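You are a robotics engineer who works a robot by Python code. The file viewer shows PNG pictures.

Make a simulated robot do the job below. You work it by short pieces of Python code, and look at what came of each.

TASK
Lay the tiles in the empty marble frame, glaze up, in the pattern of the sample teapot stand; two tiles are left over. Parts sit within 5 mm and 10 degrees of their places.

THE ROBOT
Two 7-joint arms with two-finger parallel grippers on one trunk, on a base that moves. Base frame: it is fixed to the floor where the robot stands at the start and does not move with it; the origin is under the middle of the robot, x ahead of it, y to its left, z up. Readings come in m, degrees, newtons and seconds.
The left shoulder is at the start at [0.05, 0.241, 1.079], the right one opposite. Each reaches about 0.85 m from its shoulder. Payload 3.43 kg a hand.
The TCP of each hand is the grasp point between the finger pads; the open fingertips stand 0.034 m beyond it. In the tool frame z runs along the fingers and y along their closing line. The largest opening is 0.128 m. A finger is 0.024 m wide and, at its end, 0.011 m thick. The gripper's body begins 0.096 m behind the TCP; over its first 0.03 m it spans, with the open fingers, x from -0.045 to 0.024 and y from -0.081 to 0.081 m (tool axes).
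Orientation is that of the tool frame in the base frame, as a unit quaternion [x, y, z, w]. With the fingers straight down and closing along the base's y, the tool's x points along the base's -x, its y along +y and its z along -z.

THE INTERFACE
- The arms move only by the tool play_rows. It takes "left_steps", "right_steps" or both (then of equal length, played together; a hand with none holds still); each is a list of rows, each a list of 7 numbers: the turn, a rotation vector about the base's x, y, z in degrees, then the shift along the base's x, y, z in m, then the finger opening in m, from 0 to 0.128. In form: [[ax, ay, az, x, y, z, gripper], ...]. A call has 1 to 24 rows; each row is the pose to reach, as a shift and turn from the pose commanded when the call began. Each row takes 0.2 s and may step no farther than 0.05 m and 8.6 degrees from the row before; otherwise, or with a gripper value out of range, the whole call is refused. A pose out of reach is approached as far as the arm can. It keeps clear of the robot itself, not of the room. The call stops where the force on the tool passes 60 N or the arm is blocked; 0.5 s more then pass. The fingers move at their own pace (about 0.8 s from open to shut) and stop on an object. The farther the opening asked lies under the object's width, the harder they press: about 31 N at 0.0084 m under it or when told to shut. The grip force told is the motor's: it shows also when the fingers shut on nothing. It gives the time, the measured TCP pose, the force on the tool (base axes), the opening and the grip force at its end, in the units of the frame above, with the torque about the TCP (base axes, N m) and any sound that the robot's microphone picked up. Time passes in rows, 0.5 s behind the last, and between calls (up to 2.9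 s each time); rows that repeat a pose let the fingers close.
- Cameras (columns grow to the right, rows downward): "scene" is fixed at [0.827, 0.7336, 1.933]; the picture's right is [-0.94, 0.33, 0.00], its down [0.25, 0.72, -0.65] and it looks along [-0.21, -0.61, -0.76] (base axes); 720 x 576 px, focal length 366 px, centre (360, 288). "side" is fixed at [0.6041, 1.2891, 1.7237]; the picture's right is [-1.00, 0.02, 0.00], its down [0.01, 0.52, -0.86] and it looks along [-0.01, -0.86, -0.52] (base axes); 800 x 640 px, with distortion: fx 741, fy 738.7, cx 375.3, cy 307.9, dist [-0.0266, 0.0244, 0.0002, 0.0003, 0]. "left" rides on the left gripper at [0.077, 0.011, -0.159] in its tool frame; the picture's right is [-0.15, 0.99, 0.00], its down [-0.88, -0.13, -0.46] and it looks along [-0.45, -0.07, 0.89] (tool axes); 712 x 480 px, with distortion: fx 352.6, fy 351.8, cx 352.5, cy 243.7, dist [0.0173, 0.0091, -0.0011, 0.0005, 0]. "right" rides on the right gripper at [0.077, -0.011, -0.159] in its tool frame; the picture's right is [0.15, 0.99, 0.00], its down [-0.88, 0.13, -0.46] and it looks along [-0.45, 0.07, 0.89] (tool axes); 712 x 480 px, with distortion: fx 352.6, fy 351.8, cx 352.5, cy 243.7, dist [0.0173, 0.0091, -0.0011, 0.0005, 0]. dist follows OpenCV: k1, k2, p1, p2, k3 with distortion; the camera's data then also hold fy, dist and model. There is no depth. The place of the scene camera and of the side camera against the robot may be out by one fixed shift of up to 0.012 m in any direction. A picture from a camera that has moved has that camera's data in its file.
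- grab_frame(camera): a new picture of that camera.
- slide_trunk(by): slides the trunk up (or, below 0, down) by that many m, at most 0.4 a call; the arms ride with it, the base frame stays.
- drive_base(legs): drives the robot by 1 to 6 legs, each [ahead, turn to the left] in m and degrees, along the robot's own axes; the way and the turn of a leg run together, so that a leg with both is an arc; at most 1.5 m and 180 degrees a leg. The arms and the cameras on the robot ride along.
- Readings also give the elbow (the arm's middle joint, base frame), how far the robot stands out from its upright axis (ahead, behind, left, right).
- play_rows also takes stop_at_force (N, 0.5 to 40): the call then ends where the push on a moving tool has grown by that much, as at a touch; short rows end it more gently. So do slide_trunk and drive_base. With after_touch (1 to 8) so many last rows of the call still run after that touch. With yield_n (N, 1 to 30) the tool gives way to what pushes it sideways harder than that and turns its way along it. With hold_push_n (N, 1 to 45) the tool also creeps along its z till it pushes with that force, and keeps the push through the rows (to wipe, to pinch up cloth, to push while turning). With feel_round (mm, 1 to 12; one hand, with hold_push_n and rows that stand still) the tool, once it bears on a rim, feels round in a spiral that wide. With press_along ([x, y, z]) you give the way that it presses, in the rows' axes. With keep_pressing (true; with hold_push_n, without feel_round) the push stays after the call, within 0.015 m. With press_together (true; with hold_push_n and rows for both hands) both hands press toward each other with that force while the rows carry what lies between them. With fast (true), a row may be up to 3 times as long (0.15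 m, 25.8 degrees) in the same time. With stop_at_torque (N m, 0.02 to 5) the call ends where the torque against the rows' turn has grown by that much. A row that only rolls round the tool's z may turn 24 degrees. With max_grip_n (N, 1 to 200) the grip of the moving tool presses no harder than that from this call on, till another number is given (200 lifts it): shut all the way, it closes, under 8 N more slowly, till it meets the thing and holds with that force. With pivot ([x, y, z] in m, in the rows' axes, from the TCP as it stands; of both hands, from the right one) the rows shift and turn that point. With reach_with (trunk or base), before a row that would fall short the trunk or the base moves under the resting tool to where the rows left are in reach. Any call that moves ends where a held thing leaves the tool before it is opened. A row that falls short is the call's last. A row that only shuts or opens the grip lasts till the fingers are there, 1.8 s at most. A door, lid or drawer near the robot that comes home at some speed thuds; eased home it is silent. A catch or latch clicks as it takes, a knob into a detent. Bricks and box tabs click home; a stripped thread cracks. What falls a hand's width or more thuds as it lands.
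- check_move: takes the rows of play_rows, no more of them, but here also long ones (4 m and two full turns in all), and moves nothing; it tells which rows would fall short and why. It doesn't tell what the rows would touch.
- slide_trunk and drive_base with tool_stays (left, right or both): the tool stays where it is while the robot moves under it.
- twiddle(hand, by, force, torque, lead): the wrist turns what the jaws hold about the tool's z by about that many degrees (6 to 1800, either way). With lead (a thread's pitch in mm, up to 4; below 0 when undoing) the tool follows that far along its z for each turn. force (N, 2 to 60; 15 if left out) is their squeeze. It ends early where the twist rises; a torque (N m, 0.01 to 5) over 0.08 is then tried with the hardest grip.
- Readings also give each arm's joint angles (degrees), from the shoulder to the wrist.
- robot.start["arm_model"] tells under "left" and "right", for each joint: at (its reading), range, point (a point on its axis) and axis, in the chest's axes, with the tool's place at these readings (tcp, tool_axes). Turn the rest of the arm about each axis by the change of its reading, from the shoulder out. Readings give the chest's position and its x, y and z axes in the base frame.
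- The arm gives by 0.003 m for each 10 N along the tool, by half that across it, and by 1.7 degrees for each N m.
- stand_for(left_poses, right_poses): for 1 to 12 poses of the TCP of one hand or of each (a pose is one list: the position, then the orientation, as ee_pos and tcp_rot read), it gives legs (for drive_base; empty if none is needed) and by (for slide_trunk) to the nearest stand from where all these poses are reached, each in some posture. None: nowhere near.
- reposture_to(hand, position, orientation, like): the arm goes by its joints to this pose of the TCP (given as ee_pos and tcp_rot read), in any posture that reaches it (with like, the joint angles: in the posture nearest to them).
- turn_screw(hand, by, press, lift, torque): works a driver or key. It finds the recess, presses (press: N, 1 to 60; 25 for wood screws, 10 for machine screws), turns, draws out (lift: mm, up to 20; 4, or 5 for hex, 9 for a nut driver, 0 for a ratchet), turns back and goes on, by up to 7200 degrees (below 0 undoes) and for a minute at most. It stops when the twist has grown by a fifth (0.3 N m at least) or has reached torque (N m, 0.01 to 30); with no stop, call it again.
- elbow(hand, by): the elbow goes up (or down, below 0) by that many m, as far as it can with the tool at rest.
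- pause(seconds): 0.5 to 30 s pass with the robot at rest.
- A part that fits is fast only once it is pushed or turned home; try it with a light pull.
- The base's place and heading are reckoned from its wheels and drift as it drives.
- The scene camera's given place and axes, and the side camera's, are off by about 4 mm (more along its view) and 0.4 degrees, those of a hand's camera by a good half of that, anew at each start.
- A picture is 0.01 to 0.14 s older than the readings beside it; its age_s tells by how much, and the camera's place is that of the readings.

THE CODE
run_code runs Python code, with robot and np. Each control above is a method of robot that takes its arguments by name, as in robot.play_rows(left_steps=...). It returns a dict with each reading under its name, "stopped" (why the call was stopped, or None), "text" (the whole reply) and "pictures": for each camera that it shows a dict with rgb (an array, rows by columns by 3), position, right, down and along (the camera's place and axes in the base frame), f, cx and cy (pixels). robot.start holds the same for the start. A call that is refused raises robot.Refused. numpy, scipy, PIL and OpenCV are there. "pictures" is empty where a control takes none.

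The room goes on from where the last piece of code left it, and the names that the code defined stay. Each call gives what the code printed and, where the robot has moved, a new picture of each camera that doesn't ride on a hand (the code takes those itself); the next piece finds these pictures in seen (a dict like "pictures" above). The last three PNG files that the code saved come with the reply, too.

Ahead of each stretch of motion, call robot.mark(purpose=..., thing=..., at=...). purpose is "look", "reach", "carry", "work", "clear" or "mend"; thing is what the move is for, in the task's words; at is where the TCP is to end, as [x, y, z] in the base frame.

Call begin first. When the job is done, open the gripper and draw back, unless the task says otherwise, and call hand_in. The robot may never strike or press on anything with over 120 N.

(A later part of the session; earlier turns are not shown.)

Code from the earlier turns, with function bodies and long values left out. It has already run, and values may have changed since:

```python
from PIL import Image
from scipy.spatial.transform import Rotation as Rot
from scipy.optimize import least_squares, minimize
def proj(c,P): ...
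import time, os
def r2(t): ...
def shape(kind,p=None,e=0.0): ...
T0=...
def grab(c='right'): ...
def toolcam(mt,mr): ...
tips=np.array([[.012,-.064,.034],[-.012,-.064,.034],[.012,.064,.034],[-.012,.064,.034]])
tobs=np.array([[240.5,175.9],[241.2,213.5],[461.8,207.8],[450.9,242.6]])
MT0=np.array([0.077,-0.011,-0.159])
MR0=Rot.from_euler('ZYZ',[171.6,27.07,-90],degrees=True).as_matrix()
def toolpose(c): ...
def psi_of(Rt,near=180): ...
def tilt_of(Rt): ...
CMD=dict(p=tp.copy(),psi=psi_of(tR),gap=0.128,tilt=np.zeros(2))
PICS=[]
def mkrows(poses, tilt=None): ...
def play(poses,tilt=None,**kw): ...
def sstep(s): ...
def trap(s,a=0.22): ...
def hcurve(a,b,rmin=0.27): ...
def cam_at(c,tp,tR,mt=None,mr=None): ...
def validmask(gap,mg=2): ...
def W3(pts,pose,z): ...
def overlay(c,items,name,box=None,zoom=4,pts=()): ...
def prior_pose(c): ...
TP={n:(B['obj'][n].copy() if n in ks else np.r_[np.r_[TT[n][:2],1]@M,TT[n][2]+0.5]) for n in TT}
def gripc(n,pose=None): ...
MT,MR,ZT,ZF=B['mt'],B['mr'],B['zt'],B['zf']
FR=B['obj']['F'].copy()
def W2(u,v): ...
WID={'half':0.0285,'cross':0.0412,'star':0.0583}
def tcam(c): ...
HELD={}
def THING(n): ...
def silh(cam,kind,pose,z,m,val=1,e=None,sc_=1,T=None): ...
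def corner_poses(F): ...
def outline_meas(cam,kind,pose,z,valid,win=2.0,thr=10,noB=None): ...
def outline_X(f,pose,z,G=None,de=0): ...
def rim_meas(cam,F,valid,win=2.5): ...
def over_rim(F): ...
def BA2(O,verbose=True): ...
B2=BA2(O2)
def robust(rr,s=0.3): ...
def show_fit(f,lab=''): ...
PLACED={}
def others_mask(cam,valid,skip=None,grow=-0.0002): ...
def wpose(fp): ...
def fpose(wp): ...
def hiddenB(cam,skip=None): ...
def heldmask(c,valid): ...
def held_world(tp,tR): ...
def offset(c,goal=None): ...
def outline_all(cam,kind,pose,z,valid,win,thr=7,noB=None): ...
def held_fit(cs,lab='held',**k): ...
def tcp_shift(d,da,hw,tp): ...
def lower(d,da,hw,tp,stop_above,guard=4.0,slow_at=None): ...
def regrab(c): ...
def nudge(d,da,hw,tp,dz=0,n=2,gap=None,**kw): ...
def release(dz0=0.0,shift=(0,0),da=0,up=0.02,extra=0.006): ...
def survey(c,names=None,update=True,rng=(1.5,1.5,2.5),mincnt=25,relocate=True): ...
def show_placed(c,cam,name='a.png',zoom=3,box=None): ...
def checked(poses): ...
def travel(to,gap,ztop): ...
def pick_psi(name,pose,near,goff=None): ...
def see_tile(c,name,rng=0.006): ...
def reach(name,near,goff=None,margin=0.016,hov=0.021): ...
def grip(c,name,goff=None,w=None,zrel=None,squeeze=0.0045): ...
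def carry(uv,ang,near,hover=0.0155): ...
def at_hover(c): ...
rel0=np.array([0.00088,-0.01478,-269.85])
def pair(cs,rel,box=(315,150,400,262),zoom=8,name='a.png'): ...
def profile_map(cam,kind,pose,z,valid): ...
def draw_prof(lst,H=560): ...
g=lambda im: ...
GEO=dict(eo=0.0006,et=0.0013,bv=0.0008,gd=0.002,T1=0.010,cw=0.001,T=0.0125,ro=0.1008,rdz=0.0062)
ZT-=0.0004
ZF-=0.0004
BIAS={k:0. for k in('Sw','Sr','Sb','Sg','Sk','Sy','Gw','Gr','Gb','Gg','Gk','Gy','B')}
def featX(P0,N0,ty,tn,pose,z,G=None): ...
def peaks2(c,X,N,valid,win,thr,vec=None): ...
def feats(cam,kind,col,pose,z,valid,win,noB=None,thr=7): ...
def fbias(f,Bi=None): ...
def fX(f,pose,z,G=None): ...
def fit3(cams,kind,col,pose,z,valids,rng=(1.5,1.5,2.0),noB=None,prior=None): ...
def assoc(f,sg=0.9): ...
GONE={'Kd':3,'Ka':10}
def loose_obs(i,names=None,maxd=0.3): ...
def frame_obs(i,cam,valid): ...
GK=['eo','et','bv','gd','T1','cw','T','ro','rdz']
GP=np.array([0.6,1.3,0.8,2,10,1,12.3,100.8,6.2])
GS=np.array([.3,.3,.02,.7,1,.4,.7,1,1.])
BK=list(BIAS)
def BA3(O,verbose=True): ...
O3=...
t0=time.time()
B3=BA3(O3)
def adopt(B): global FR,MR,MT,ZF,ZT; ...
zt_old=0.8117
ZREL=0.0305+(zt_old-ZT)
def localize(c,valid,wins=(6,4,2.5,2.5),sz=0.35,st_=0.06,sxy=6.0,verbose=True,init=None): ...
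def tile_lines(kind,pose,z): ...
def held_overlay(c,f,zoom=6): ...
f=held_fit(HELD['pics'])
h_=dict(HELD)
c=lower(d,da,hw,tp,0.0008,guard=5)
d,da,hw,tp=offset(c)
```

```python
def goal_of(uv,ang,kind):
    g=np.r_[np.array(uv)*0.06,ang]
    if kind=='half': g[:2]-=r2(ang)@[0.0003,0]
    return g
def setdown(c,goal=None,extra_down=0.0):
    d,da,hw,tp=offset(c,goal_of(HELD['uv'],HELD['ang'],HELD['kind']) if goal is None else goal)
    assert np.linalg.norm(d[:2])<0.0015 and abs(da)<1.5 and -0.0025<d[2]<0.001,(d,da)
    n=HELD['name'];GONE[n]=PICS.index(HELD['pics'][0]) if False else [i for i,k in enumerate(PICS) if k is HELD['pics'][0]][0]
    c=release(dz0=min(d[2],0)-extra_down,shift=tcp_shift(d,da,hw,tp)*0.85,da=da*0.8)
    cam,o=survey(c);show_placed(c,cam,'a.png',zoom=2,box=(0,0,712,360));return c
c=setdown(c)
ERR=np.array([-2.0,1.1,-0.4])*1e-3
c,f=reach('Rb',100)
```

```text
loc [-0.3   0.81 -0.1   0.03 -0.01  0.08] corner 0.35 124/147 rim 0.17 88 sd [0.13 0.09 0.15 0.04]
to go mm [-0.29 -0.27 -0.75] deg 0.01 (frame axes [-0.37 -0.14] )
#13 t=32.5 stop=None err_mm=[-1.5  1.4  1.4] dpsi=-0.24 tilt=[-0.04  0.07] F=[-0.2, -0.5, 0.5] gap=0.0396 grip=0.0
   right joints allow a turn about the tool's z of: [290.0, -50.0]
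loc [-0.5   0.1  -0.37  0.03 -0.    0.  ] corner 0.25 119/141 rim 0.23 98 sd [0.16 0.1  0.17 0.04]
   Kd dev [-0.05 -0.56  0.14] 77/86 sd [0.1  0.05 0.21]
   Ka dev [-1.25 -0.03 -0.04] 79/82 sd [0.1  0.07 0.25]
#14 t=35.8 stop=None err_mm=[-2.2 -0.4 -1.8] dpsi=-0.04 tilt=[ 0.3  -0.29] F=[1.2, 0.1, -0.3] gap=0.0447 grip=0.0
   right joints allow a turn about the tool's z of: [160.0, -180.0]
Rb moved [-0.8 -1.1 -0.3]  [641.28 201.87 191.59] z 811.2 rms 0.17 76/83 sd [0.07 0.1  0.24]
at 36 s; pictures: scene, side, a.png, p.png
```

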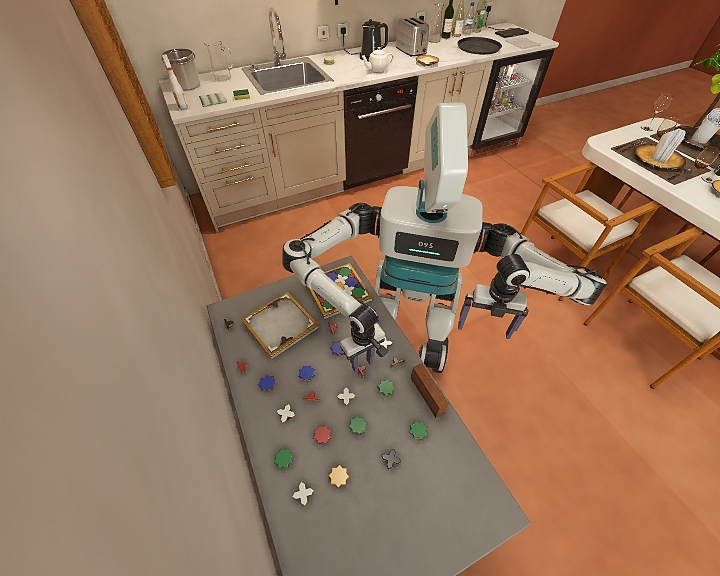

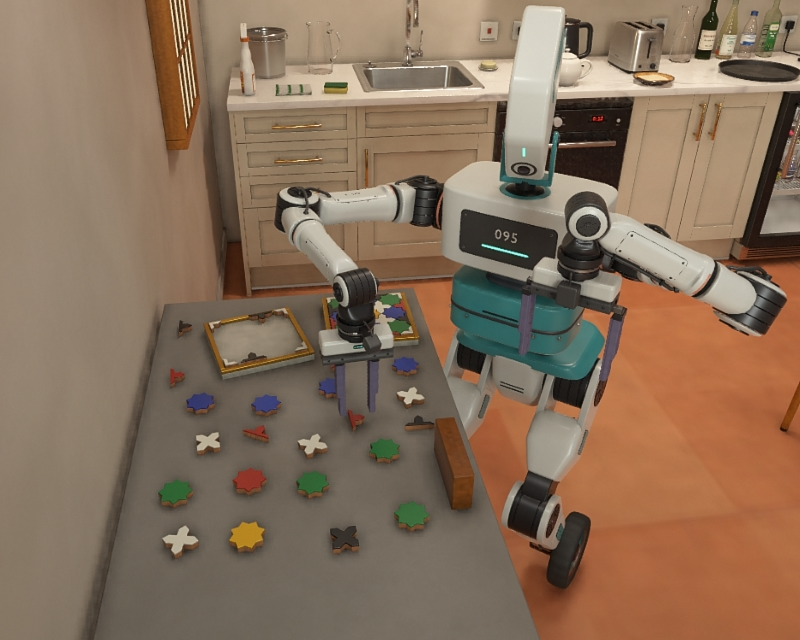

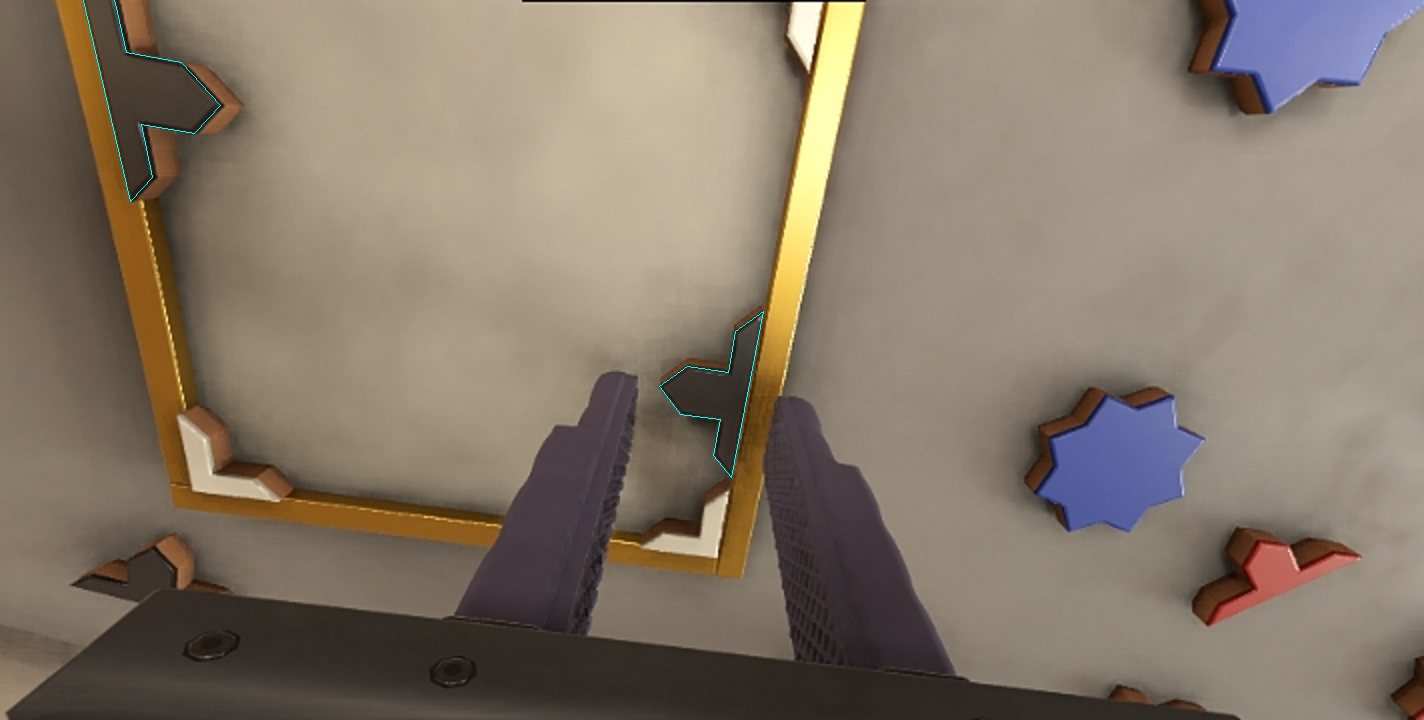

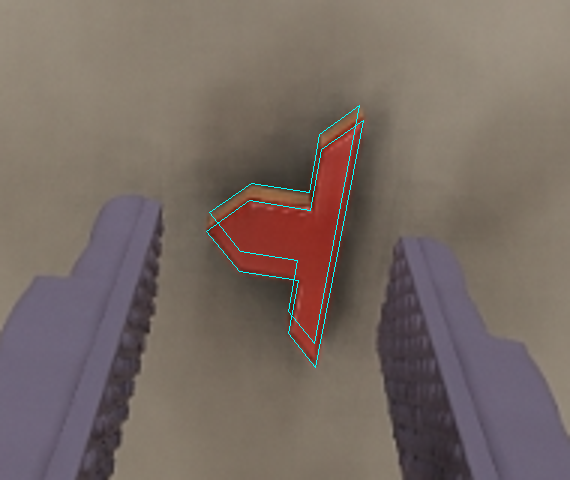

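```python
ims=[]
for i,dz in((12,0.00075),(13,0)):
    k=PICS[i];cam=cam_at(k,*k['loc']);v=validmask(k['gap'],1)
    f=fit3(cam,'half','k',wpose(np.array([0.03,0.09,-90])),ZF+dz,v,(2,1.5,2));print(i,(fpose(f['pose'])-[0.03,0.09,-90])*[1e3,1e3,1],f['cnt'],f['tot'],'loc-cmd',np.round((k['loc'][0]-k['cmd']['p'])*1e3,2))
    ims.append(np.array(overlay(cam,tile_lines('half',f['pose'],ZF+dz)+tile_lines('quarter',corner_poses(FR)[2],ZF),None,box=(310,145,400,300),zoom=7)))
Image.fromarray(np.hstack(ims)).save('a.png')
```

```text
12 [ 0.3937  0.4609 -0.217 ] 56 60 loc-cmd [-2.24  1.53 -0.72]
13 [-1.2452 -0.0279 -0.0454] 80 83 loc-cmd [-2.38  1.35  1.09]
at 36 s; pictures: a.png
```

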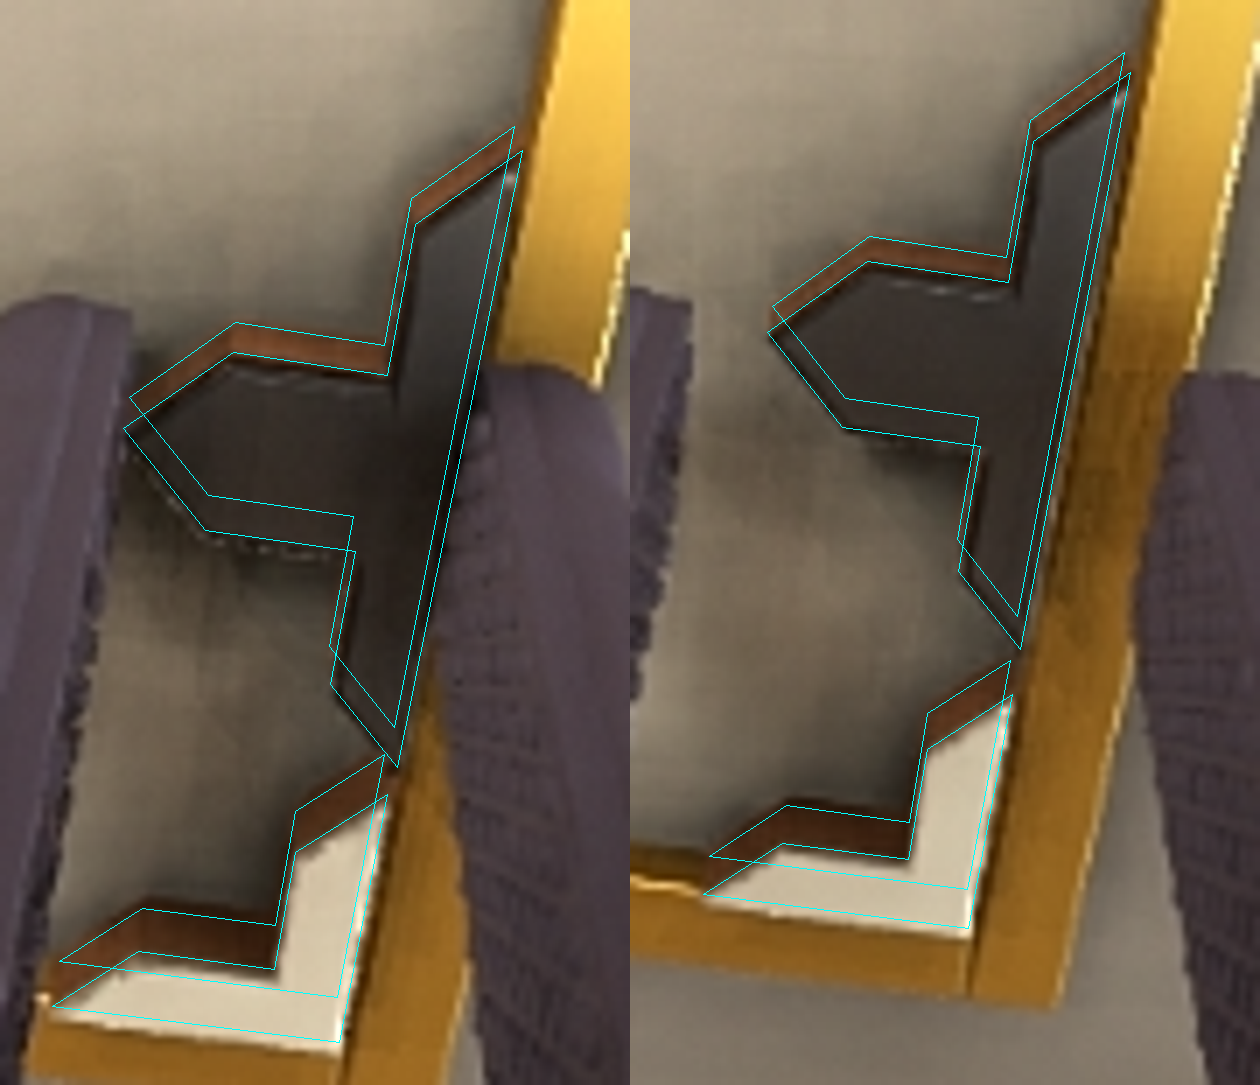

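```python
c=PICS[-1]
c=grip(c,'Rb');assert abs(c['gap']-0.0277)<0.002;GONE['Rb']=len(PICS)-1
c=carry((-0.5,1.5),-90,200);at_hover(c);G_=goal_of((-0.5,1.5),-90,'half')+[-0.0002,0,0]
d,da,hw,tp=offset(c,G_);print(np.round((tp-CMD['p'])*1e3,2));survey(c,relocate=False)
c=lower(d,da,hw,tp,0.001,guard=5)
d,da,hw,tp=offset(c,G_);print(np.round((tp-CMD['p'])*1e3,2))
```

```text
pick correction mm [ -0.3   0.1 -20.2] deg -0.25
#15 t=37.2 stop=None err_mm=[-1.7  0.5  0.7] dpsi=-0.28 tilt=[ 0.2  -0.27] F=[-0.1, 0.1, 0.2] gap=0.0274 grip=11.7
   right joints allow a turn about the tool's z of: [170.0, -180.0]
in hand [  0.26 -14.87  90.34] z -31.8 rms 0.24 57/60 sd [0.09 0.09 0.24]
#16 t=40.9 stop=None err_mm=[-0.7 -0.  -2. ] dpsi=0.07 tilt=[0.19 0.22] F=[-0.1, -0.7, 0.1] gap=0.0274 grip=12.0
   right joints allow a turn about the tool's z of: [280.0, -60.0]
at hover [  0.23 -14.91  90.17] z -31.8 rms 0.19 60/61 sd [0.09 0.09 0.24]
both [  0.25 -14.89  90.27] z -31.8 rms 0.23 114/120 sd [0.07 0.07 0.18]
loc [-0.21  0.39 -0.68  0.06  0.04  0.03] corner 0.25 72/78 rim 0.22 62 sd [0.12 0.1  0.16 0.06]
to go mm [ -0.62   1.15 -13.17] deg -0.02 (frame axes [-0.15  1.29] )
[-1.76 -0.06 -2.79]
   Kd dev [-0.16 -0.52  0.26] 105/111 sd [0.08 0.06 0.18]
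   Ka dev [-1.47 -0.01  0.23] 74/75 sd [0.12 0.09 0.31]
#17 t=42.8 stop=None err_mm=[-0.7  1.1 -0.6] dpsi=-0.01 tilt=[0.31 0.2 ] F=[-0.2, -0.2, -0.5] gap=0.0274 grip=11.9
   right joints allow a turn about the tool's z of: [280.0, -60.0]
loc [-0.4   0.25 -0.08  0.02  0.05 -0.05] corner 0.19 66/70 rim 0.26 59 sd [0.11 0.09 0.16 0.05]
to go mm [-0.18 -0.95 -2.71] deg 0.16 (frame axes [-0.52 -0.81] )
[-1.62  0.95 -1.05]
at 43 s; pictures: scene, side, h.png
```

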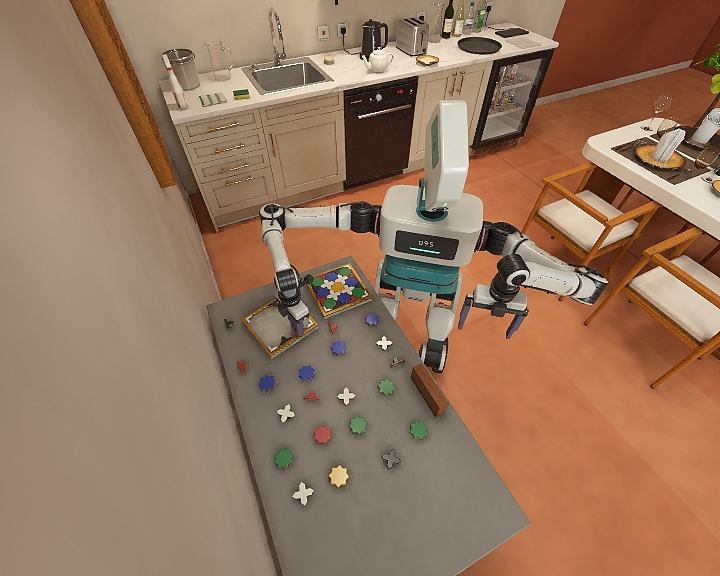

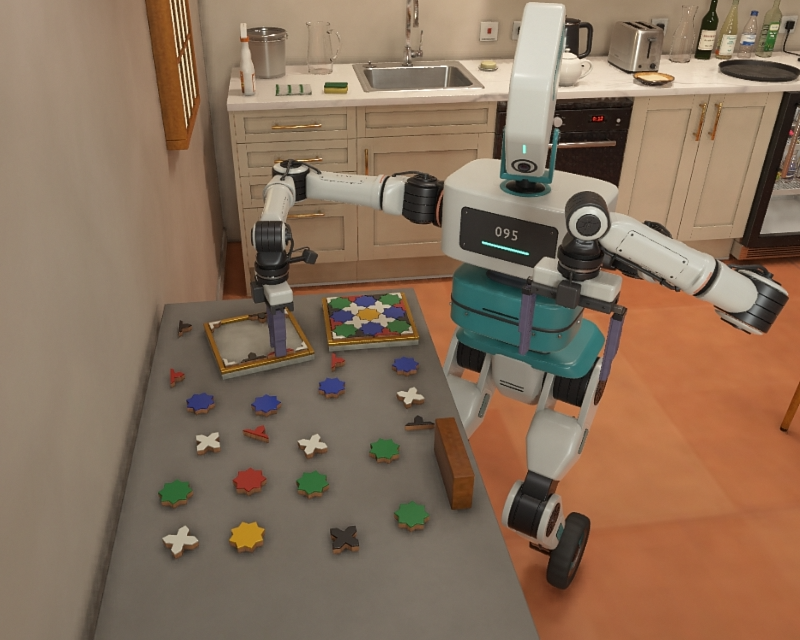

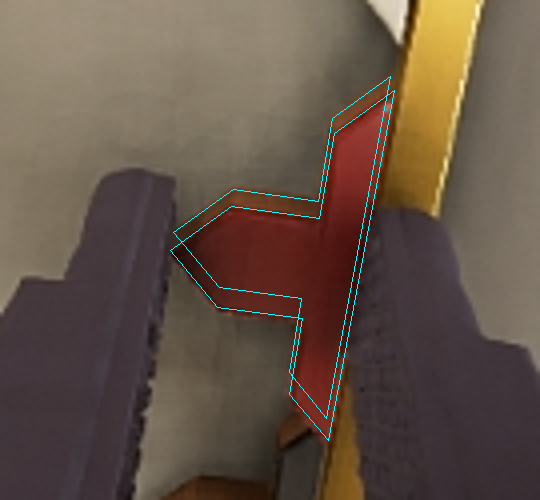

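```python
c2=regrab(c);print((c2['position']-c['position'])*1e3,c['age_s'],c2['age_s'])
d,da,hw,tp=offset(c2,G_);print(np.round((tp-CMD['p'])*1e3,2))
for i in range(9,18): k=PICS[i];print(i,k['rd']['chest position'],k['rd']['trunk travel left (down, up)'],k['rd']['right_joint angles'],k['age_s'])
t0=time.time();a=robot.grab_frame(camera='right');print(time.time()-t0,a['text'],a['taken'])
```

```text
[0. 0. 0.] 0.046 0.046
loc [-0.4   0.25 -0.08  0.02  0.05 -0.05] corner 0.20 64/70 rim 0.28 59 sd [0.11 0.09 0.16 0.05]
to go mm [-0.18 -0.95 -2.71] deg 0.16 (frame axes [-0.52 -0.81] )
[-1.62  0.95 -1.04]
9 [0.2534, -0.1451, 1.0779] [-0.25, 0.151] [94.5, -9.0, -95.9, 39.4, -82.2, 89.3, -78.4] 0.021
10 [0.2534, -0.1451, 1.0779] [-0.25, 0.151] [92.5, -8.7, -96.8, 39.3, -83.1, 87.4, -78.6] 0.028
11 [0.2539, -0.1442, 1.0785] [-0.25, 0.151] [98.8, 70.8, -96.1, 94.6, -86.9, 91.8, -119.6] 0.045
12 [0.254, -0.1441, 1.0785] [-0.25, 0.151] [97.1, 70.6, -96.6, 94.2, -87.6, 89.9, -120.4] 0.021
13 [0.2539, -0.1441, 1.0785] [-0.25, 0.151] [98.9, 70.5, -95.0, 94.0, -86.7, 93.0, -120.4] 0.03
14 [0.2547, -0.1452, 1.0774] [-0.25, 0.151] [100.0, 30.5, -99.7, 91.6, -81.6, 85.5, 16.1] 0.046
15 [0.2548, -0.1452, 1.0774] [-0.25, 0.151] [98.1, 30.5, -100.6, 91.8, -83.3, 83.6, 16.7] 0.019
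16 [0.2541, -0.1453, 1.0792] [-0.25, 0.151] [98.9, 76.4, -95.0, 109.7, -87.0, 92.5, -110.2] 0.037
17 [0.2535, -0.1454, 1.0827] [-0.25, 0.151] [98.5, 76.1, -97.2, 109.6, -87.9, 90.1, -109.9] 0.046
0.4859466552734375 taken
at 43 s; pictures: none, as the robot has not moved
```

```python
c=nudge(d,da,hw,tp,dz=d[2]+0.0005,n=2)
d,da,hw,tp=offset(c,G_);print(np.round((tp-CMD['p'])*1e3,2),c['rd']['chest position'])
c2=regrab(c);print((c2['position']-c['position'])*1e3)
```

```text
#18 t=43.3 stop=None err_mm=[-1.3  0.9 -0.4] dpsi=-0.18 tilt=[0.27 0.24] F=[0.1, -0.7, -0.6] gap=0.0274 grip=11.2
   right joints allow a turn about the tool's z of: [280.0, -60.0]
loc [-0.41  0.18 -0.19  0.03  0.05 -0.01] corner 0.15 66/71 rim 0.32 56 sd [0.11 0.09 0.16 0.05]
to go mm [-0.03 -0.26 -0.41] deg 0.13 (frame axes [-0.13 -0.23] )
[-1.65  1.17 -1.15] [0.2537, -0.1454, 1.0825]
[0. 0. 0.]
at 43 s; pictures: scene, side
```

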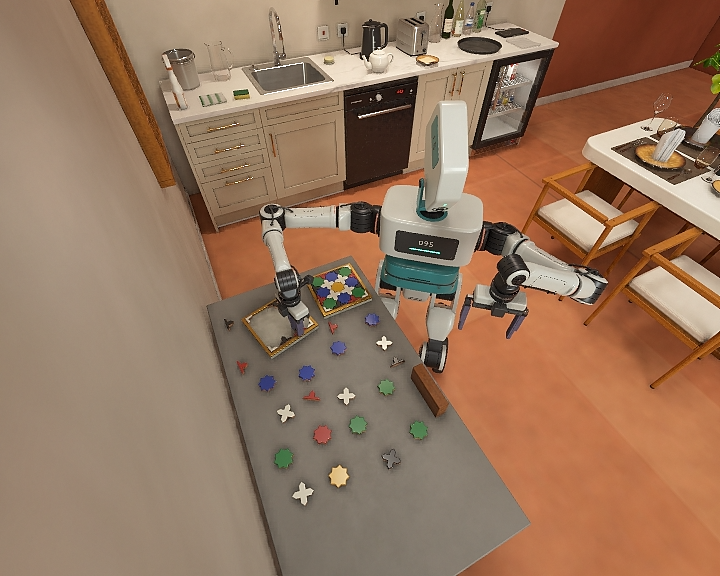

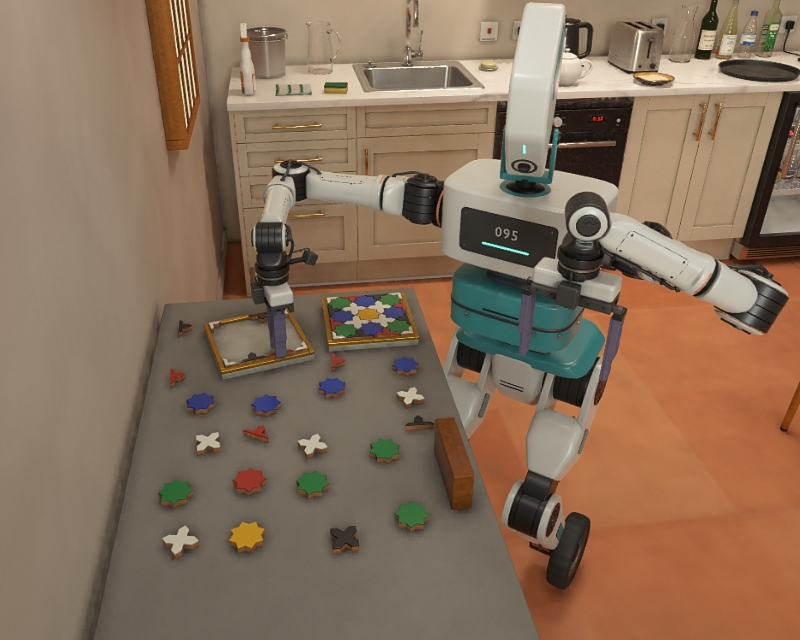

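```python
def let_go(extra=0.007,dz=0.0):
    p0=CMD['p']+[0,0,dz];g=HELD['gap']+extra
    robot.mark(purpose='clear',thing=THING(HELD['name']),at=[float(p0[0]),float(p0[1]),float(p0[2]+0.02)])
    n=HELD['name'];PLACED[n]=dict(kind=HELD['kind'],uv=HELD['uv'],ang=HELD['ang'],pose=np.r_[np.array(HELD['uv'])*0.06,HELD['ang']],hist=[]);HELD.clear()
    c=play([(*p0,CMD['psi'],g)]);return c
c=let_go();cam,o=survey(c);print(np.round((c['loc'][0]-CMD['p'])*1e3,2))
overlay(cam,tile_lines('half',o['Rb']['pose'],ZF),'a.png',box=(290,130,430,280),zoom=6)
```

```text
#19 t=44.1 stop=None err_mm=[-1.6  0.4 -0.5] dpsi=-0.17 tilt=[0.27 0.23] F=[0.7, -0.3, 0.3] gap=0.0347 grip=0.1
   right joints allow a turn about the tool's z of: [280.0, -60.0]
loc [-0.22  0.26 -0.66  0.06  0.05 -0.  ] corner 0.28 66/71 rim 0.26 59 sd [0.11 0.09 0.16 0.05]
   Kd dev [-0.14 -0.54  0.28] 101/111 sd [0.08 0.05 0.17]
   Ka dev [-1.57 -0.04  0.19] 73/74 sd [0.13 0.08 0.31]
   Rb dev [-0.52  0.6   0.06] 73/81 sd [0.1  0.07 0.24]
[-1.96  0.54 -1.12]
at 44 s; pictures: scene, side, a.png
```

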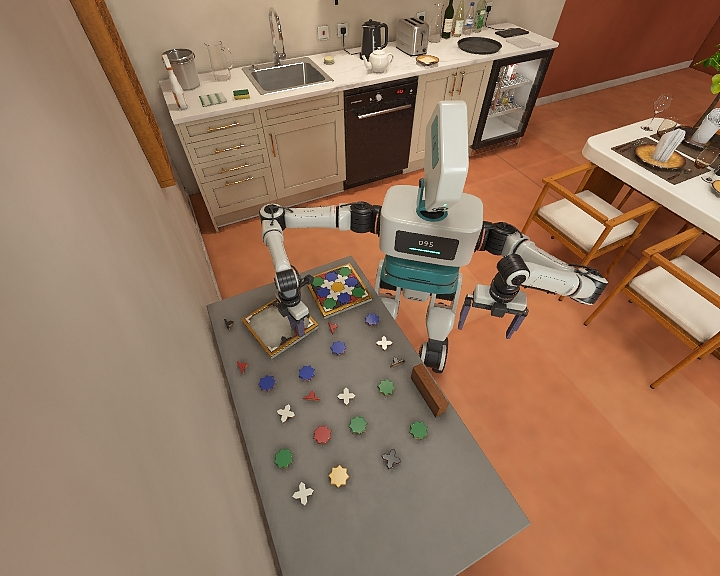

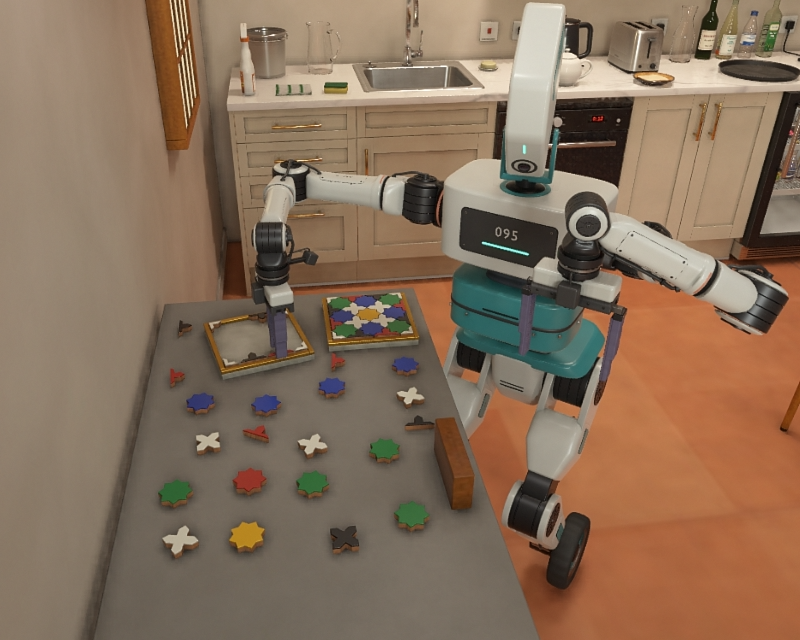

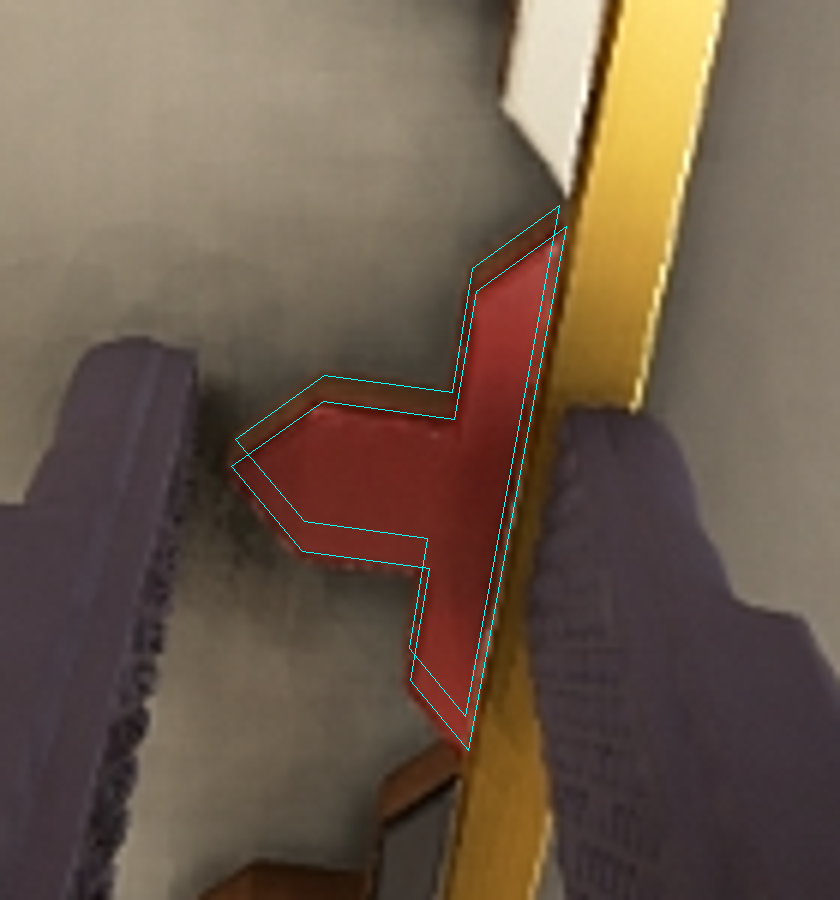

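```python
def arc(to,gap,ztop,up=0.014):
    a=np.array([*CMD['p'],CMD['psi']]);f=hcurve(a,to);g0=CMD['gap'];d=np.linalg.norm(np.array(to[:2])-a[:2])
    m=min(22,max(5,int(np.ceil(max(d/0.044,abs(to[3]-a[3])/8.4)/0.8))));ra=0.2
    while max(d/0.046,abs(to[3]-a[3])/8.5)/(1-ra)>m and ra>0.03: ra-=0.02
    out=[(*a[:2],a[2]+up*0.45,a[3],g0),(*a[:2],a[2]+up+0.5*(ztop-a[2]-up),a[3],g0)]
    for i in range(1,m+1):
        s=float(trap(i/m,ra));rem=max((1-s)*d,(1-s)*abs(to[3]-a[3])*0.0008)
        z=to[2]+(ztop-to[2])*float(sstep(min(1,rem/0.05))**0.7)
        if i==1: z=min(z,ztop-0.12*(ztop-a[2]-up))
        out.append((*f(s),z,a[3]+(to[3]-a[3])*s,g0+(gap-g0)*min(1,1.6*i/m)))
    return out
def play(poses,tilt=None,**kw):
    rows=mkrows(poses,tilt);rd=robot.play_rows(right_steps=rows,**kw)
    q=poses[-1];CMD.update(p=np.array(q[:3],float),psi=float(q[3]),gap=float(q[4]))
    if tilt is not None: CMD['tilt']=np.array(tilt,float)
    c=grab();tp,tR=toolpose(c);c['gap']=rd['right_finger_gap'];c['rd']={k:v for k,v in rd.items() if k not in('pictures','text')};c['cmd']=dict(CMD);PICS.append(c)
    print('#%d t=%.1f err=%s dpsi=%.2f tilt=%s F=%s gap=%.4f grip=%.1f'%(len(PICS)-1,rd['clock'],np.round((prior_pose(c)[0]-CMD['p'])*1e3,1),psi_of(tR,CMD['psi'])-CMD['psi'],np.round(tilt_of(tR),2),rd['right_ft_force'],rd['right_finger_gap'],rd['right_grip_force']))
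    extra=[l for l in rd['text'].split('\n') if not l.startswith(('left_','right_','clock','trunk travel','robot x','stands out','chest ','right joints allow'))]
    if extra: print('  !!',' | '.join(extra))
    if rd['stopped']:
        CMD['p']=prior_pose(c)[0]-ERR;CMD['psi']=psi_of(tR,CMD['psi']);raise RuntimeError('stopped: '+rd['stopped'])
    return c
def reach(name,near,goff=None,margin=0.016,hov=0.021):
    k=T0[name][0];g=gripc(name);ps=pick_psi(name,TP[name],near,goff)
    poses=checked(arc((*(g-ERR[:2]),ZT+ZREL+hov,ps),WID[k]+margin,0.893))
    robot.mark(purpose='reach',thing=THING(name),at=[float(g[0]),float(g[1]),float(ZT+ZREL)])
    c=play(poses);f=see_tile(c,name);assert f['cnt']>0.6*f['tot'];return c,f
GAPOK={'half':0.0275,'cross':0.0402,'star':0.0572}
def fetch(name,near,uv,ang,near2,goff=None,hover=0.0165):
    c,f=reach(name,near,goff);c=grip(c,name,goff);GONE[name]=len(PICS)-1
    assert abs(c['gap']-GAPOK[T0[name][0]])<0.002 and c['rd']['right_grip_force']>5
    c=carry(uv,ang,near2,hover);assert abs(c['gap']-HELD['gap'])<0.001;at_hover(c);return c
def seat(c,goal=None,tol=0.00042):
    goal=goal_of(HELD['uv'],HELD['ang'],HELD['kind']) if goal is None else goal
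    d,da,hw,tp=offset(c,goal);assert np.linalg.norm(d[:2])<0.005 and abs(da)<3 and c['locok']>20
    c=lower(d,da,hw,tp,0.0008,guard=5)
    for it in range(3):
        d,da,hw,tp=offset(c,goal);assert np.linalg.norm(d[:2])<0.003 and abs(da)<2
        if (np.linalg.norm(d[:2])<tol and abs(da)<0.6 and d[2]>-0.0011) or it==2: break
        c=nudge(d*[0.9,0.9,1],da,hw,tp,dz=d[2]+0.0005,n=1)
    c=let_go();cam,o=survey(c);show_placed(c,cam,'a.png',zoom=1.5,box=(0,0,712,360));return c
ERR=np.array([-1.8,0.7,-1.0])*1e-3
c=fetch('Kc',100,(1.5,-0.5),180,111);c=seat(c)
```

```text
#20 t=48.2 err=[-1.7 -0.3 -0.8] dpsi=0.01 tilt=[ 0.16 -0.11] F=[0.7, -0.7, 0.0] gap=0.0449 grip=0.0
Kc moved [-0.5 -2.8  0.5]  [1042.75 -128.05  190.01] z 811.2 rms 0.18 83/83 sd [0.07 0.1  0.23]
pick correction mm [ -0.7  -1.8 -20.2] deg 0.51
#21 t=49.5 err=[-1.9 -0.6 -0.2] dpsi=0.02 tilt=[ 0.08 -0.03] F=[-0.2, 0.2, -0.2] gap=0.0276 grip=11.9
in hand [ -0.68 -14.89  90.12] z -31.3 rms 0.20 56/60 sd [0.1  0.1  0.23]
#22 t=51.4 err=[-2.1 -0.1 -1.8] dpsi=-0.07 tilt=[0.28 0.05] F=[0.1, 0.4, -0.1] gap=0.0274 grip=12.1
at hover [ -0.64 -14.82  90.07] z -31.3 rms 0.13 59/59 sd [0.09 0.09 0.24]
both [ -0.65 -14.86  90.09] z -31.3 rms 0.18 114/119 sd [0.07 0.07 0.17]
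loc [0.71 2.72 0.09 0.04 0.02 0.02] corner 0.32 110/135 rim 0.26 94 sd [0.1  0.2  0.19 0.05]
to go mm [ -0.23  -1.8  -15.87] deg 0.06 (frame axes [-0.88 -1.59] )
#23 t=53.1 err=[-2.4 -0.1 -0.8] dpsi=-0.13 tilt=[ 0.21 -0.11] F=[0.0, 0.2, 0.4] gap=0.0274 grip=12.1
loc [ 0.94  1.95 -0.05  0.04  0.01  0.01] corner 0.37 114/139 rim 0.32 89 sd [0.09 0.18 0.18 0.05]
to go mm [ 0.04  0.81 -1.59] deg 0.07 (frame axes [0.33 0.74] )
#24 t=53.6 err=[-1.5 -1.2 -1.5] dpsi=-0.10 tilt=[ 0.19 -0.02] F=[0.4, -0.1, 0.0] gap=0.0274 grip=12.7
loc [-0.22  2.3  -0.1   0.04  0.01 -0.05] corner 0.30 120/145 rim 0.29 88 sd [0.09 0.13 0.15 0.04]
to go mm [0.23 0.81 0.17] deg 0.07 (frame axes [0.51 0.67] )
#25 t=53.9 err=[-2.6 -0.2 -1.2] dpsi=-0.23 tilt=[ 0.24 -0.05] F=[0.0, 0.4, 0.1] gap=0.0274 grip=12.0
loc [ 1.01  1.65 -0.11  0.04  0.    0.02] corner 0.31 108/140 rim 0.28 88 sd [0.09 0.19 0.19 0.05]
to go mm [-0.07 -0.22 -0.77] deg 0.04 (frame axes [-0.14 -0.18] )
#26 t=54.7 err=[-2.8  0.1 -0.8] dpsi=0.26 tilt=[ 0.33 -0.04] F=[0.6, 0.4, -0.1] gap=0.0347 grip=0.1
loc [ 1.13  1.45 -0.29  0.05  0.    0.01] corner 0.36 115/141 rim 0.24 92 sd [0.09 0.17 0.17 0.04]
   Kd dev [-0.09 -0.52  0.4 ] 82/91 sd [0.12 0.08 0.28]
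   Kc dev [0.52 0.53 0.58] 78/81 sd [0.07 0.09 0.23]
at 55 s; pictures: scene, side, p.png, h.png, a.png
```

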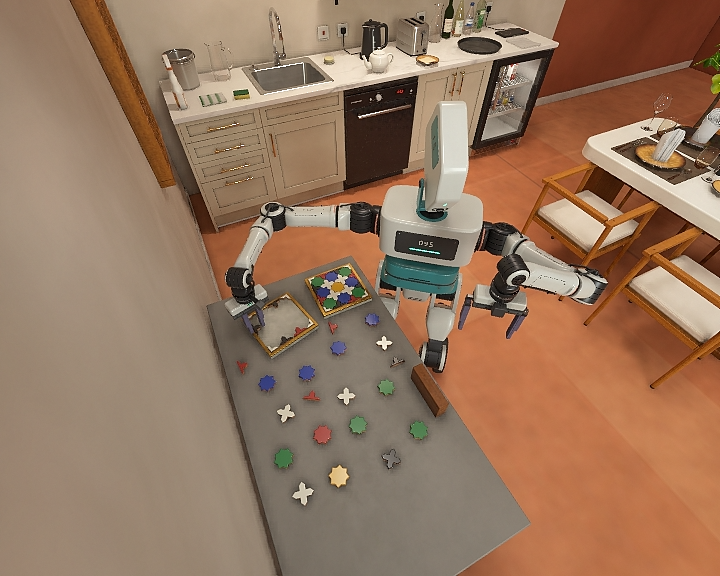

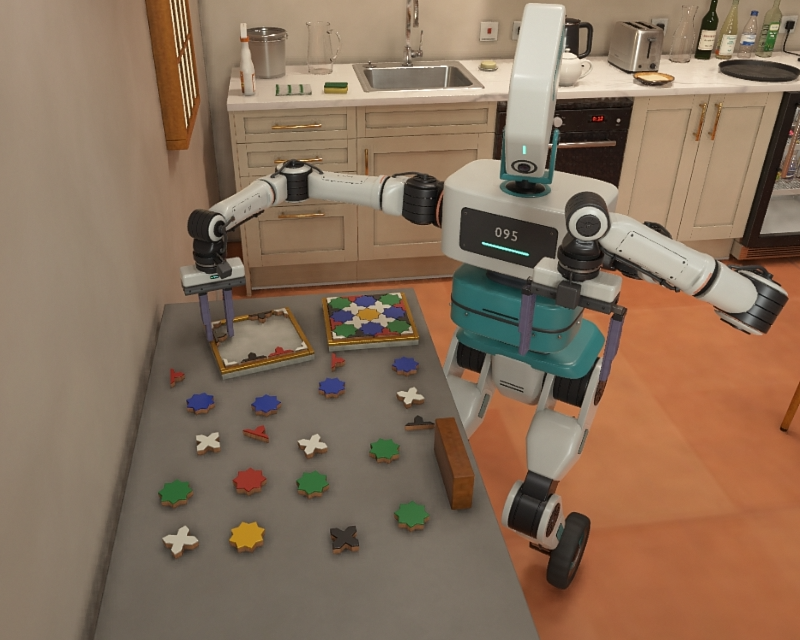

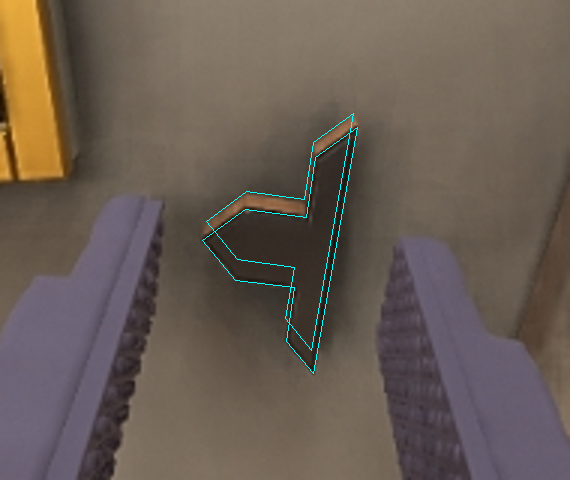

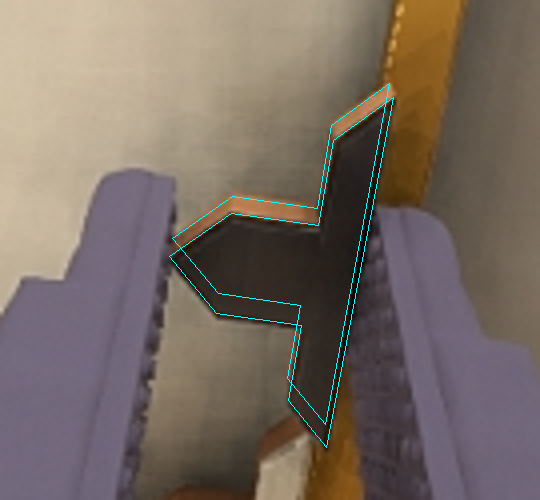

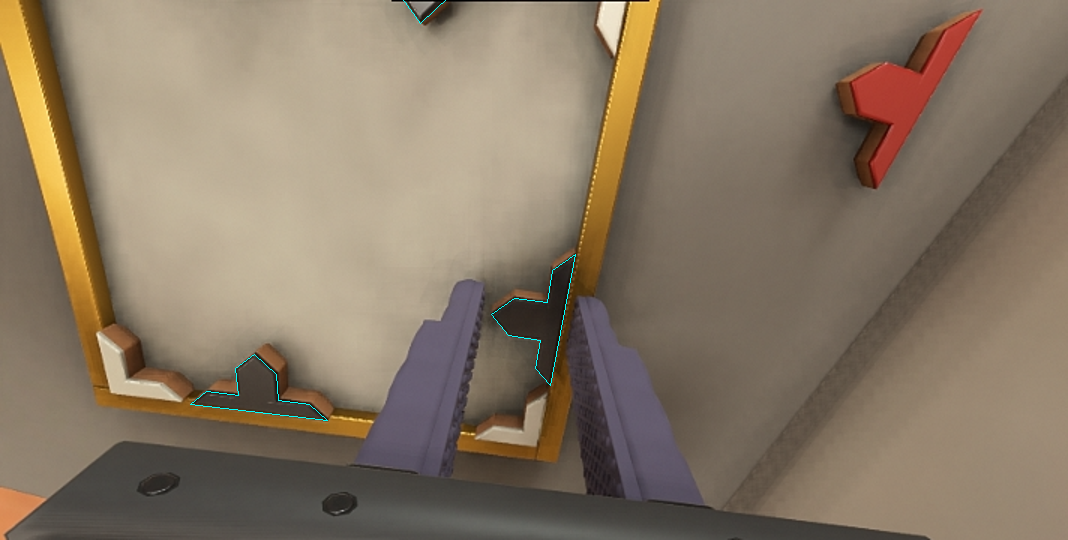

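```python
def zfit(cams,kind,col,pose,z,valids,sz=3.0):
    v=np.r_[pose,z].astype(float);U=np.array([1e-3,1e-3,1,1e-3])
    for it in range(3):
        F=[(cam,assoc(feats(cam,kind,col,v[:3],v[3],val,2.5))) for cam,val in zip(cams,valids)]
        raw=lambda d:np.concatenate([((proj(cam,fX(f,(v+d*U)[:3],(v+d*U)[3]))-f['q'])*f['n']).sum(1)+fbias(f) for cam,f in F])
        wt=np.concatenate([np.where(f['ty']==2,0.25,0.45) for cam,f in F])
        s=least_squares(lambda d:np.r_[robust(raw(d))*wt,(v[3]+d[3]*1e-3-z)*1e3/sz],np.zeros(4));v=v+s.x*U
    return v,np.sqrt(np.diag(np.linalg.inv(s.jac.T@s.jac)))
for n,ids,rel,z in(('Kd',(3,4,6),[.0004,.0147,-90],-0.0278),('Ka',(10,11,12),[.00124,-.0148,90],-0.0307),('Rb',(15,16,17),[.00025,-.0149,90.3],-0.0318),('Kc',(21,22,23),[-.00065,-.01486,90.1],-0.0313)):
    for i in ids:
        v,s=zfit([tcam(PICS[i])],'half',T0[n][1],rel,z,[validmask(PICS[i]['gap'],1)]);print(n,i,'dz %.2f +- %.2f'%((v[3]-z)*1e3,s[3]),np.round(v[:3]*[1e3,1e3,1],2))
for i in (11,12,13,16,17,18,19,22,23,24,25,26):
    k=PICS[i];print(i,'loc-cmd',np.round((k['loc'][0]-k['cmd']['p'])*1e3,2),'ee',np.round((k['rd']['right_ee_pos']-k['cmd']['p'])*1e3,1),'cam',np.round((toolpose(k)[0]-k['cmd']['p'])*1e3,1),k['rd']['chest position'])
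```

```text
Kd 3 dz -0.57 +- 1.25 [  0.15  14.51 -89.71]
Kd 4 dz -0.03 +- 1.06 [  0.33  14.59 -89.76]
Kd 6 dz 0.88 +- 1.11 [  0.72  14.74 -89.63]
Ka 10 dz 0.13 +- 1.16 [  1.34 -14.77  89.95]
Ka 11 dz 0.26 +- 1.01 [  1.3  -14.78  89.75]
Ka 12 dz 0.66 +- 1.23 [  1.42 -14.75  89.72]
Rb 15 dz -1.04 +- 1.12 [ -0.15 -14.94  90.36]
Rb 16 dz -0.36 +- 1.15 [  0.07 -14.95  90.21]
Rb 17 dz 1.97 +- 1.09 [  0.83 -14.74  90.32]
Kc 21 dz 0.64 +- 1.18 [ -0.44 -14.84  90.14]
Kc 22 dz -0.10 +- 1.03 [ -0.65 -14.82  90.06]
Kc 23 dz -0.27 +- 1.06 [ -0.71 -14.8   89.96]
11 loc-cmd [-2.45  0.98 -0.67] ee [-2.8  1.1 -0.8] cam [-2.5  0.9 -1. ] [0.2539, -0.1442, 1.0785]
12 loc-cmd [-2.24  1.53 -0.72] ee [-2.6  0.4  0.4] cam [-1.3  1.  -1.6] [0.254, -0.1441, 1.0785]
13 loc-cmd [-2.38  1.35  1.09] ee [-2.3  1.1  1.5] cam [-1.5  1.4  1.4] [0.2539, -0.1441, 1.0785]
16 loc-cmd [-1.76 -0.06 -2.79] ee [-2.4 -0.9 -2.2] cam [-0.7 -0.  -2. ] [0.2541, -0.1453, 1.0792]
17 loc-cmd [-1.62  0.95 -1.05] ee [-1.7  0.3 -1.3] cam [-0.7  1.1 -0.6] [0.2535, -0.1454, 1.0827]
18 loc-cmd [-1.65  1.17 -1.15] ee [-1.2  1.1 -1.5] cam [-1.3  0.9 -0.4] [0.2537, -0.1454, 1.0825]
19 loc-cmd [-1.96  0.54 -1.12] ee [-1.9  0.2 -0.4] cam [-1.6  0.4 -0.5] [0.2536, -0.1454, 1.0825]
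22 loc-cmd [-1.42  2.58 -1.7 ] ee [-2.  -0.2 -2.5] cam [-2.2 -0.1 -1.1] [0.2541, -0.1454, 1.0803]
23 loc-cmd [-1.45  1.84 -0.9 ] ee [-3.3  0.6 -1.6] cam [-1.5 -0.8 -0.1] [0.2541, -0.1453, 1.0803]
24 loc-cmd [-1.68  1.1  -1.57] ee [-1.5 -1.  -1.3] cam [-1.4 -1.4 -1.6] [0.2541, -0.1453, 1.0803]
25 loc-cmd [-1.62  1.42 -1.31] ee [-3.3 -0.  -0.6] cam [-2.  -0.4 -1.8] [0.2541, -0.1453, 1.0803]
26 loc-cmd [-1.69  1.5  -1.07] ee [-3.3  0.1 -0.5] cam [-2.4  0.  -1. ] [0.2541, -0.1453, 1.0803]
at 55 s; pictures: none, as the robot has not moved
```

```python
def seat(c,goal=None,tol=0.0006):
    goal=goal_of(HELD['uv'],HELD['ang'],HELD['kind']) if goal is None else goal
    d,da,hw,tp=offset(c,goal);assert np.linalg.norm(d[:2])<0.005 and abs(da)<3 and c['locok']>20
    e=(tp-CMD['p']-ERR2);print('offset from usual',np.round(e*1e3,2))
    d=d+0.4*np.clip(e,-0.0015,0.0015)   # part of an unusual offset fades on the slow way down
    c=lower(d,da,hw,tp,0.0007,guard=5)
    for it in range(3):
        d,da,hw,tp=offset(c,goal);assert np.linalg.norm(d[:2])<0.003 and abs(da)<2
        if (np.linalg.norm(d[:2])<tol and abs(da)<0.7 and d[2]>-0.0014) or it==2: break
        c=nudge(d*[0.85,0.85,1],da,hw,tp,dz=min(0,d[2]+0.0007),n=1)
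    print('loc-cmd',np.round((tp-CMD['p'])*1e3,2))
    c=let_go();cam,o=survey(c);show_placed(c,cam,'a.png',zoom=1.5,box=(0,0,712,360));return c
ERR2=np.array([-1.8,1.25,-1.0])*1e-3;ERR=ERR2.copy()
c=PICS[-1];print([ (f['name'],np.round(f['pose'],4)) for f in loose_obs(len(PICS)-1,['Rd'])],TP['Rd'])
c=fetch('Rd',104,(1.5,0.5),180,111);c=seat(c)
```

```text
[('Rd', array([  1.0183,   0.0658, 194.3406]))] [  1.018    0.0667 195.    ]
#27 t=56.6 err=[-3.9 -2.   1.1] dpsi=0.04 tilt=[-0.07 -0.28] F=[0.7, 0.5, -0.8] gap=0.0446 grip=0.1
Rd moved [-0.6 -4.  -0.7]  [1017.38   62.67  194.26] z 811.2 rms 0.25 70/83 sd [0.08 0.1  0.24]
pick correction mm [  1.4  -0.5 -22.1] deg -0.74
#28 t=57.9 err=[-2.3  0.  -0.3] dpsi=-0.08 tilt=[0.04 0.06] F=[0.2, 0.8, -0.1] gap=0.0276 grip=12.8
in hand [ -2.16 -14.81  90.33] z -30.3 rms 0.26 57/60 sd [0.09 0.09 0.24]
#29 t=59.7 err=[-2.1 -0.1  0.6] dpsi=0.04 tilt=[0.18 0.08] F=[-0.5, -0.1, -0.3] gap=0.0276 grip=12.7
at hover [ -2.19 -14.9   90.09] z -30.3 rms 0.20 59/62 sd [0.1  0.09 0.24]
both [ -2.17 -14.85  90.24] z -30.3 rms 0.22 113/120 sd [0.07 0.07 0.17]
loc [ 1.04  2.73 -0.03  0.02 -0.01 -0.03] corner 0.33 73/80 rim 0.35 62 sd [0.1  0.12 0.17 0.06]
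to go mm [ -0.66  -1.28 -18.11] deg 0.14 (frame axes [-1.09 -0.94] )
offset from usual [0.78 1.34 1.56]
#30 t=61.4 err=[-2.1 -0.2 -0.1] dpsi=-0.12 tilt=[ 0.2  -0.03] F=[-0.3, -0.1, -0.1] gap=0.0276 grip=12.2
loc [ 0.94  2.04 -0.2   0.02 -0.01  0.01] corner 0.23 71/76 rim 0.41 52 sd [0.09 0.11 0.16 0.05]
to go mm [-0.18  0.3  -0.46] deg 0.12 (frame axes [-0.06  0.34] )
loc-cmd [-1.15  1.86 -0.27]
#31 t=62.2 err=[-2.  -0.2 -0.1] dpsi=-0.12 tilt=[ 0.2  -0.01] F=[-0.2, 0.1, 0.2] gap=0.0345 grip=0.0
loc [ 0.93  2.01 -0.27  0.02 -0.02 -0.01] corner 0.25 69/75 rim 0.40 57 sd [0.09 0.11 0.16 0.05]
   Ka dev [-1.43  0.16  0.26] 47/52 sd [0.09 0.08 0.25]
   Rb dev [-0.68  0.2  -0.28] 51/58 sd [0.08 0.08 0.23]
   Kc dev [0.28 0.26 0.42] 69/72 sd [0.08 0.14 0.33]
   Rd dev [ 0.71  0.05 -0.46] 67/76 sd [0.08 0.1  0.24]
at 62 s; pictures: scene, side, p.png, h.png, a.png
```

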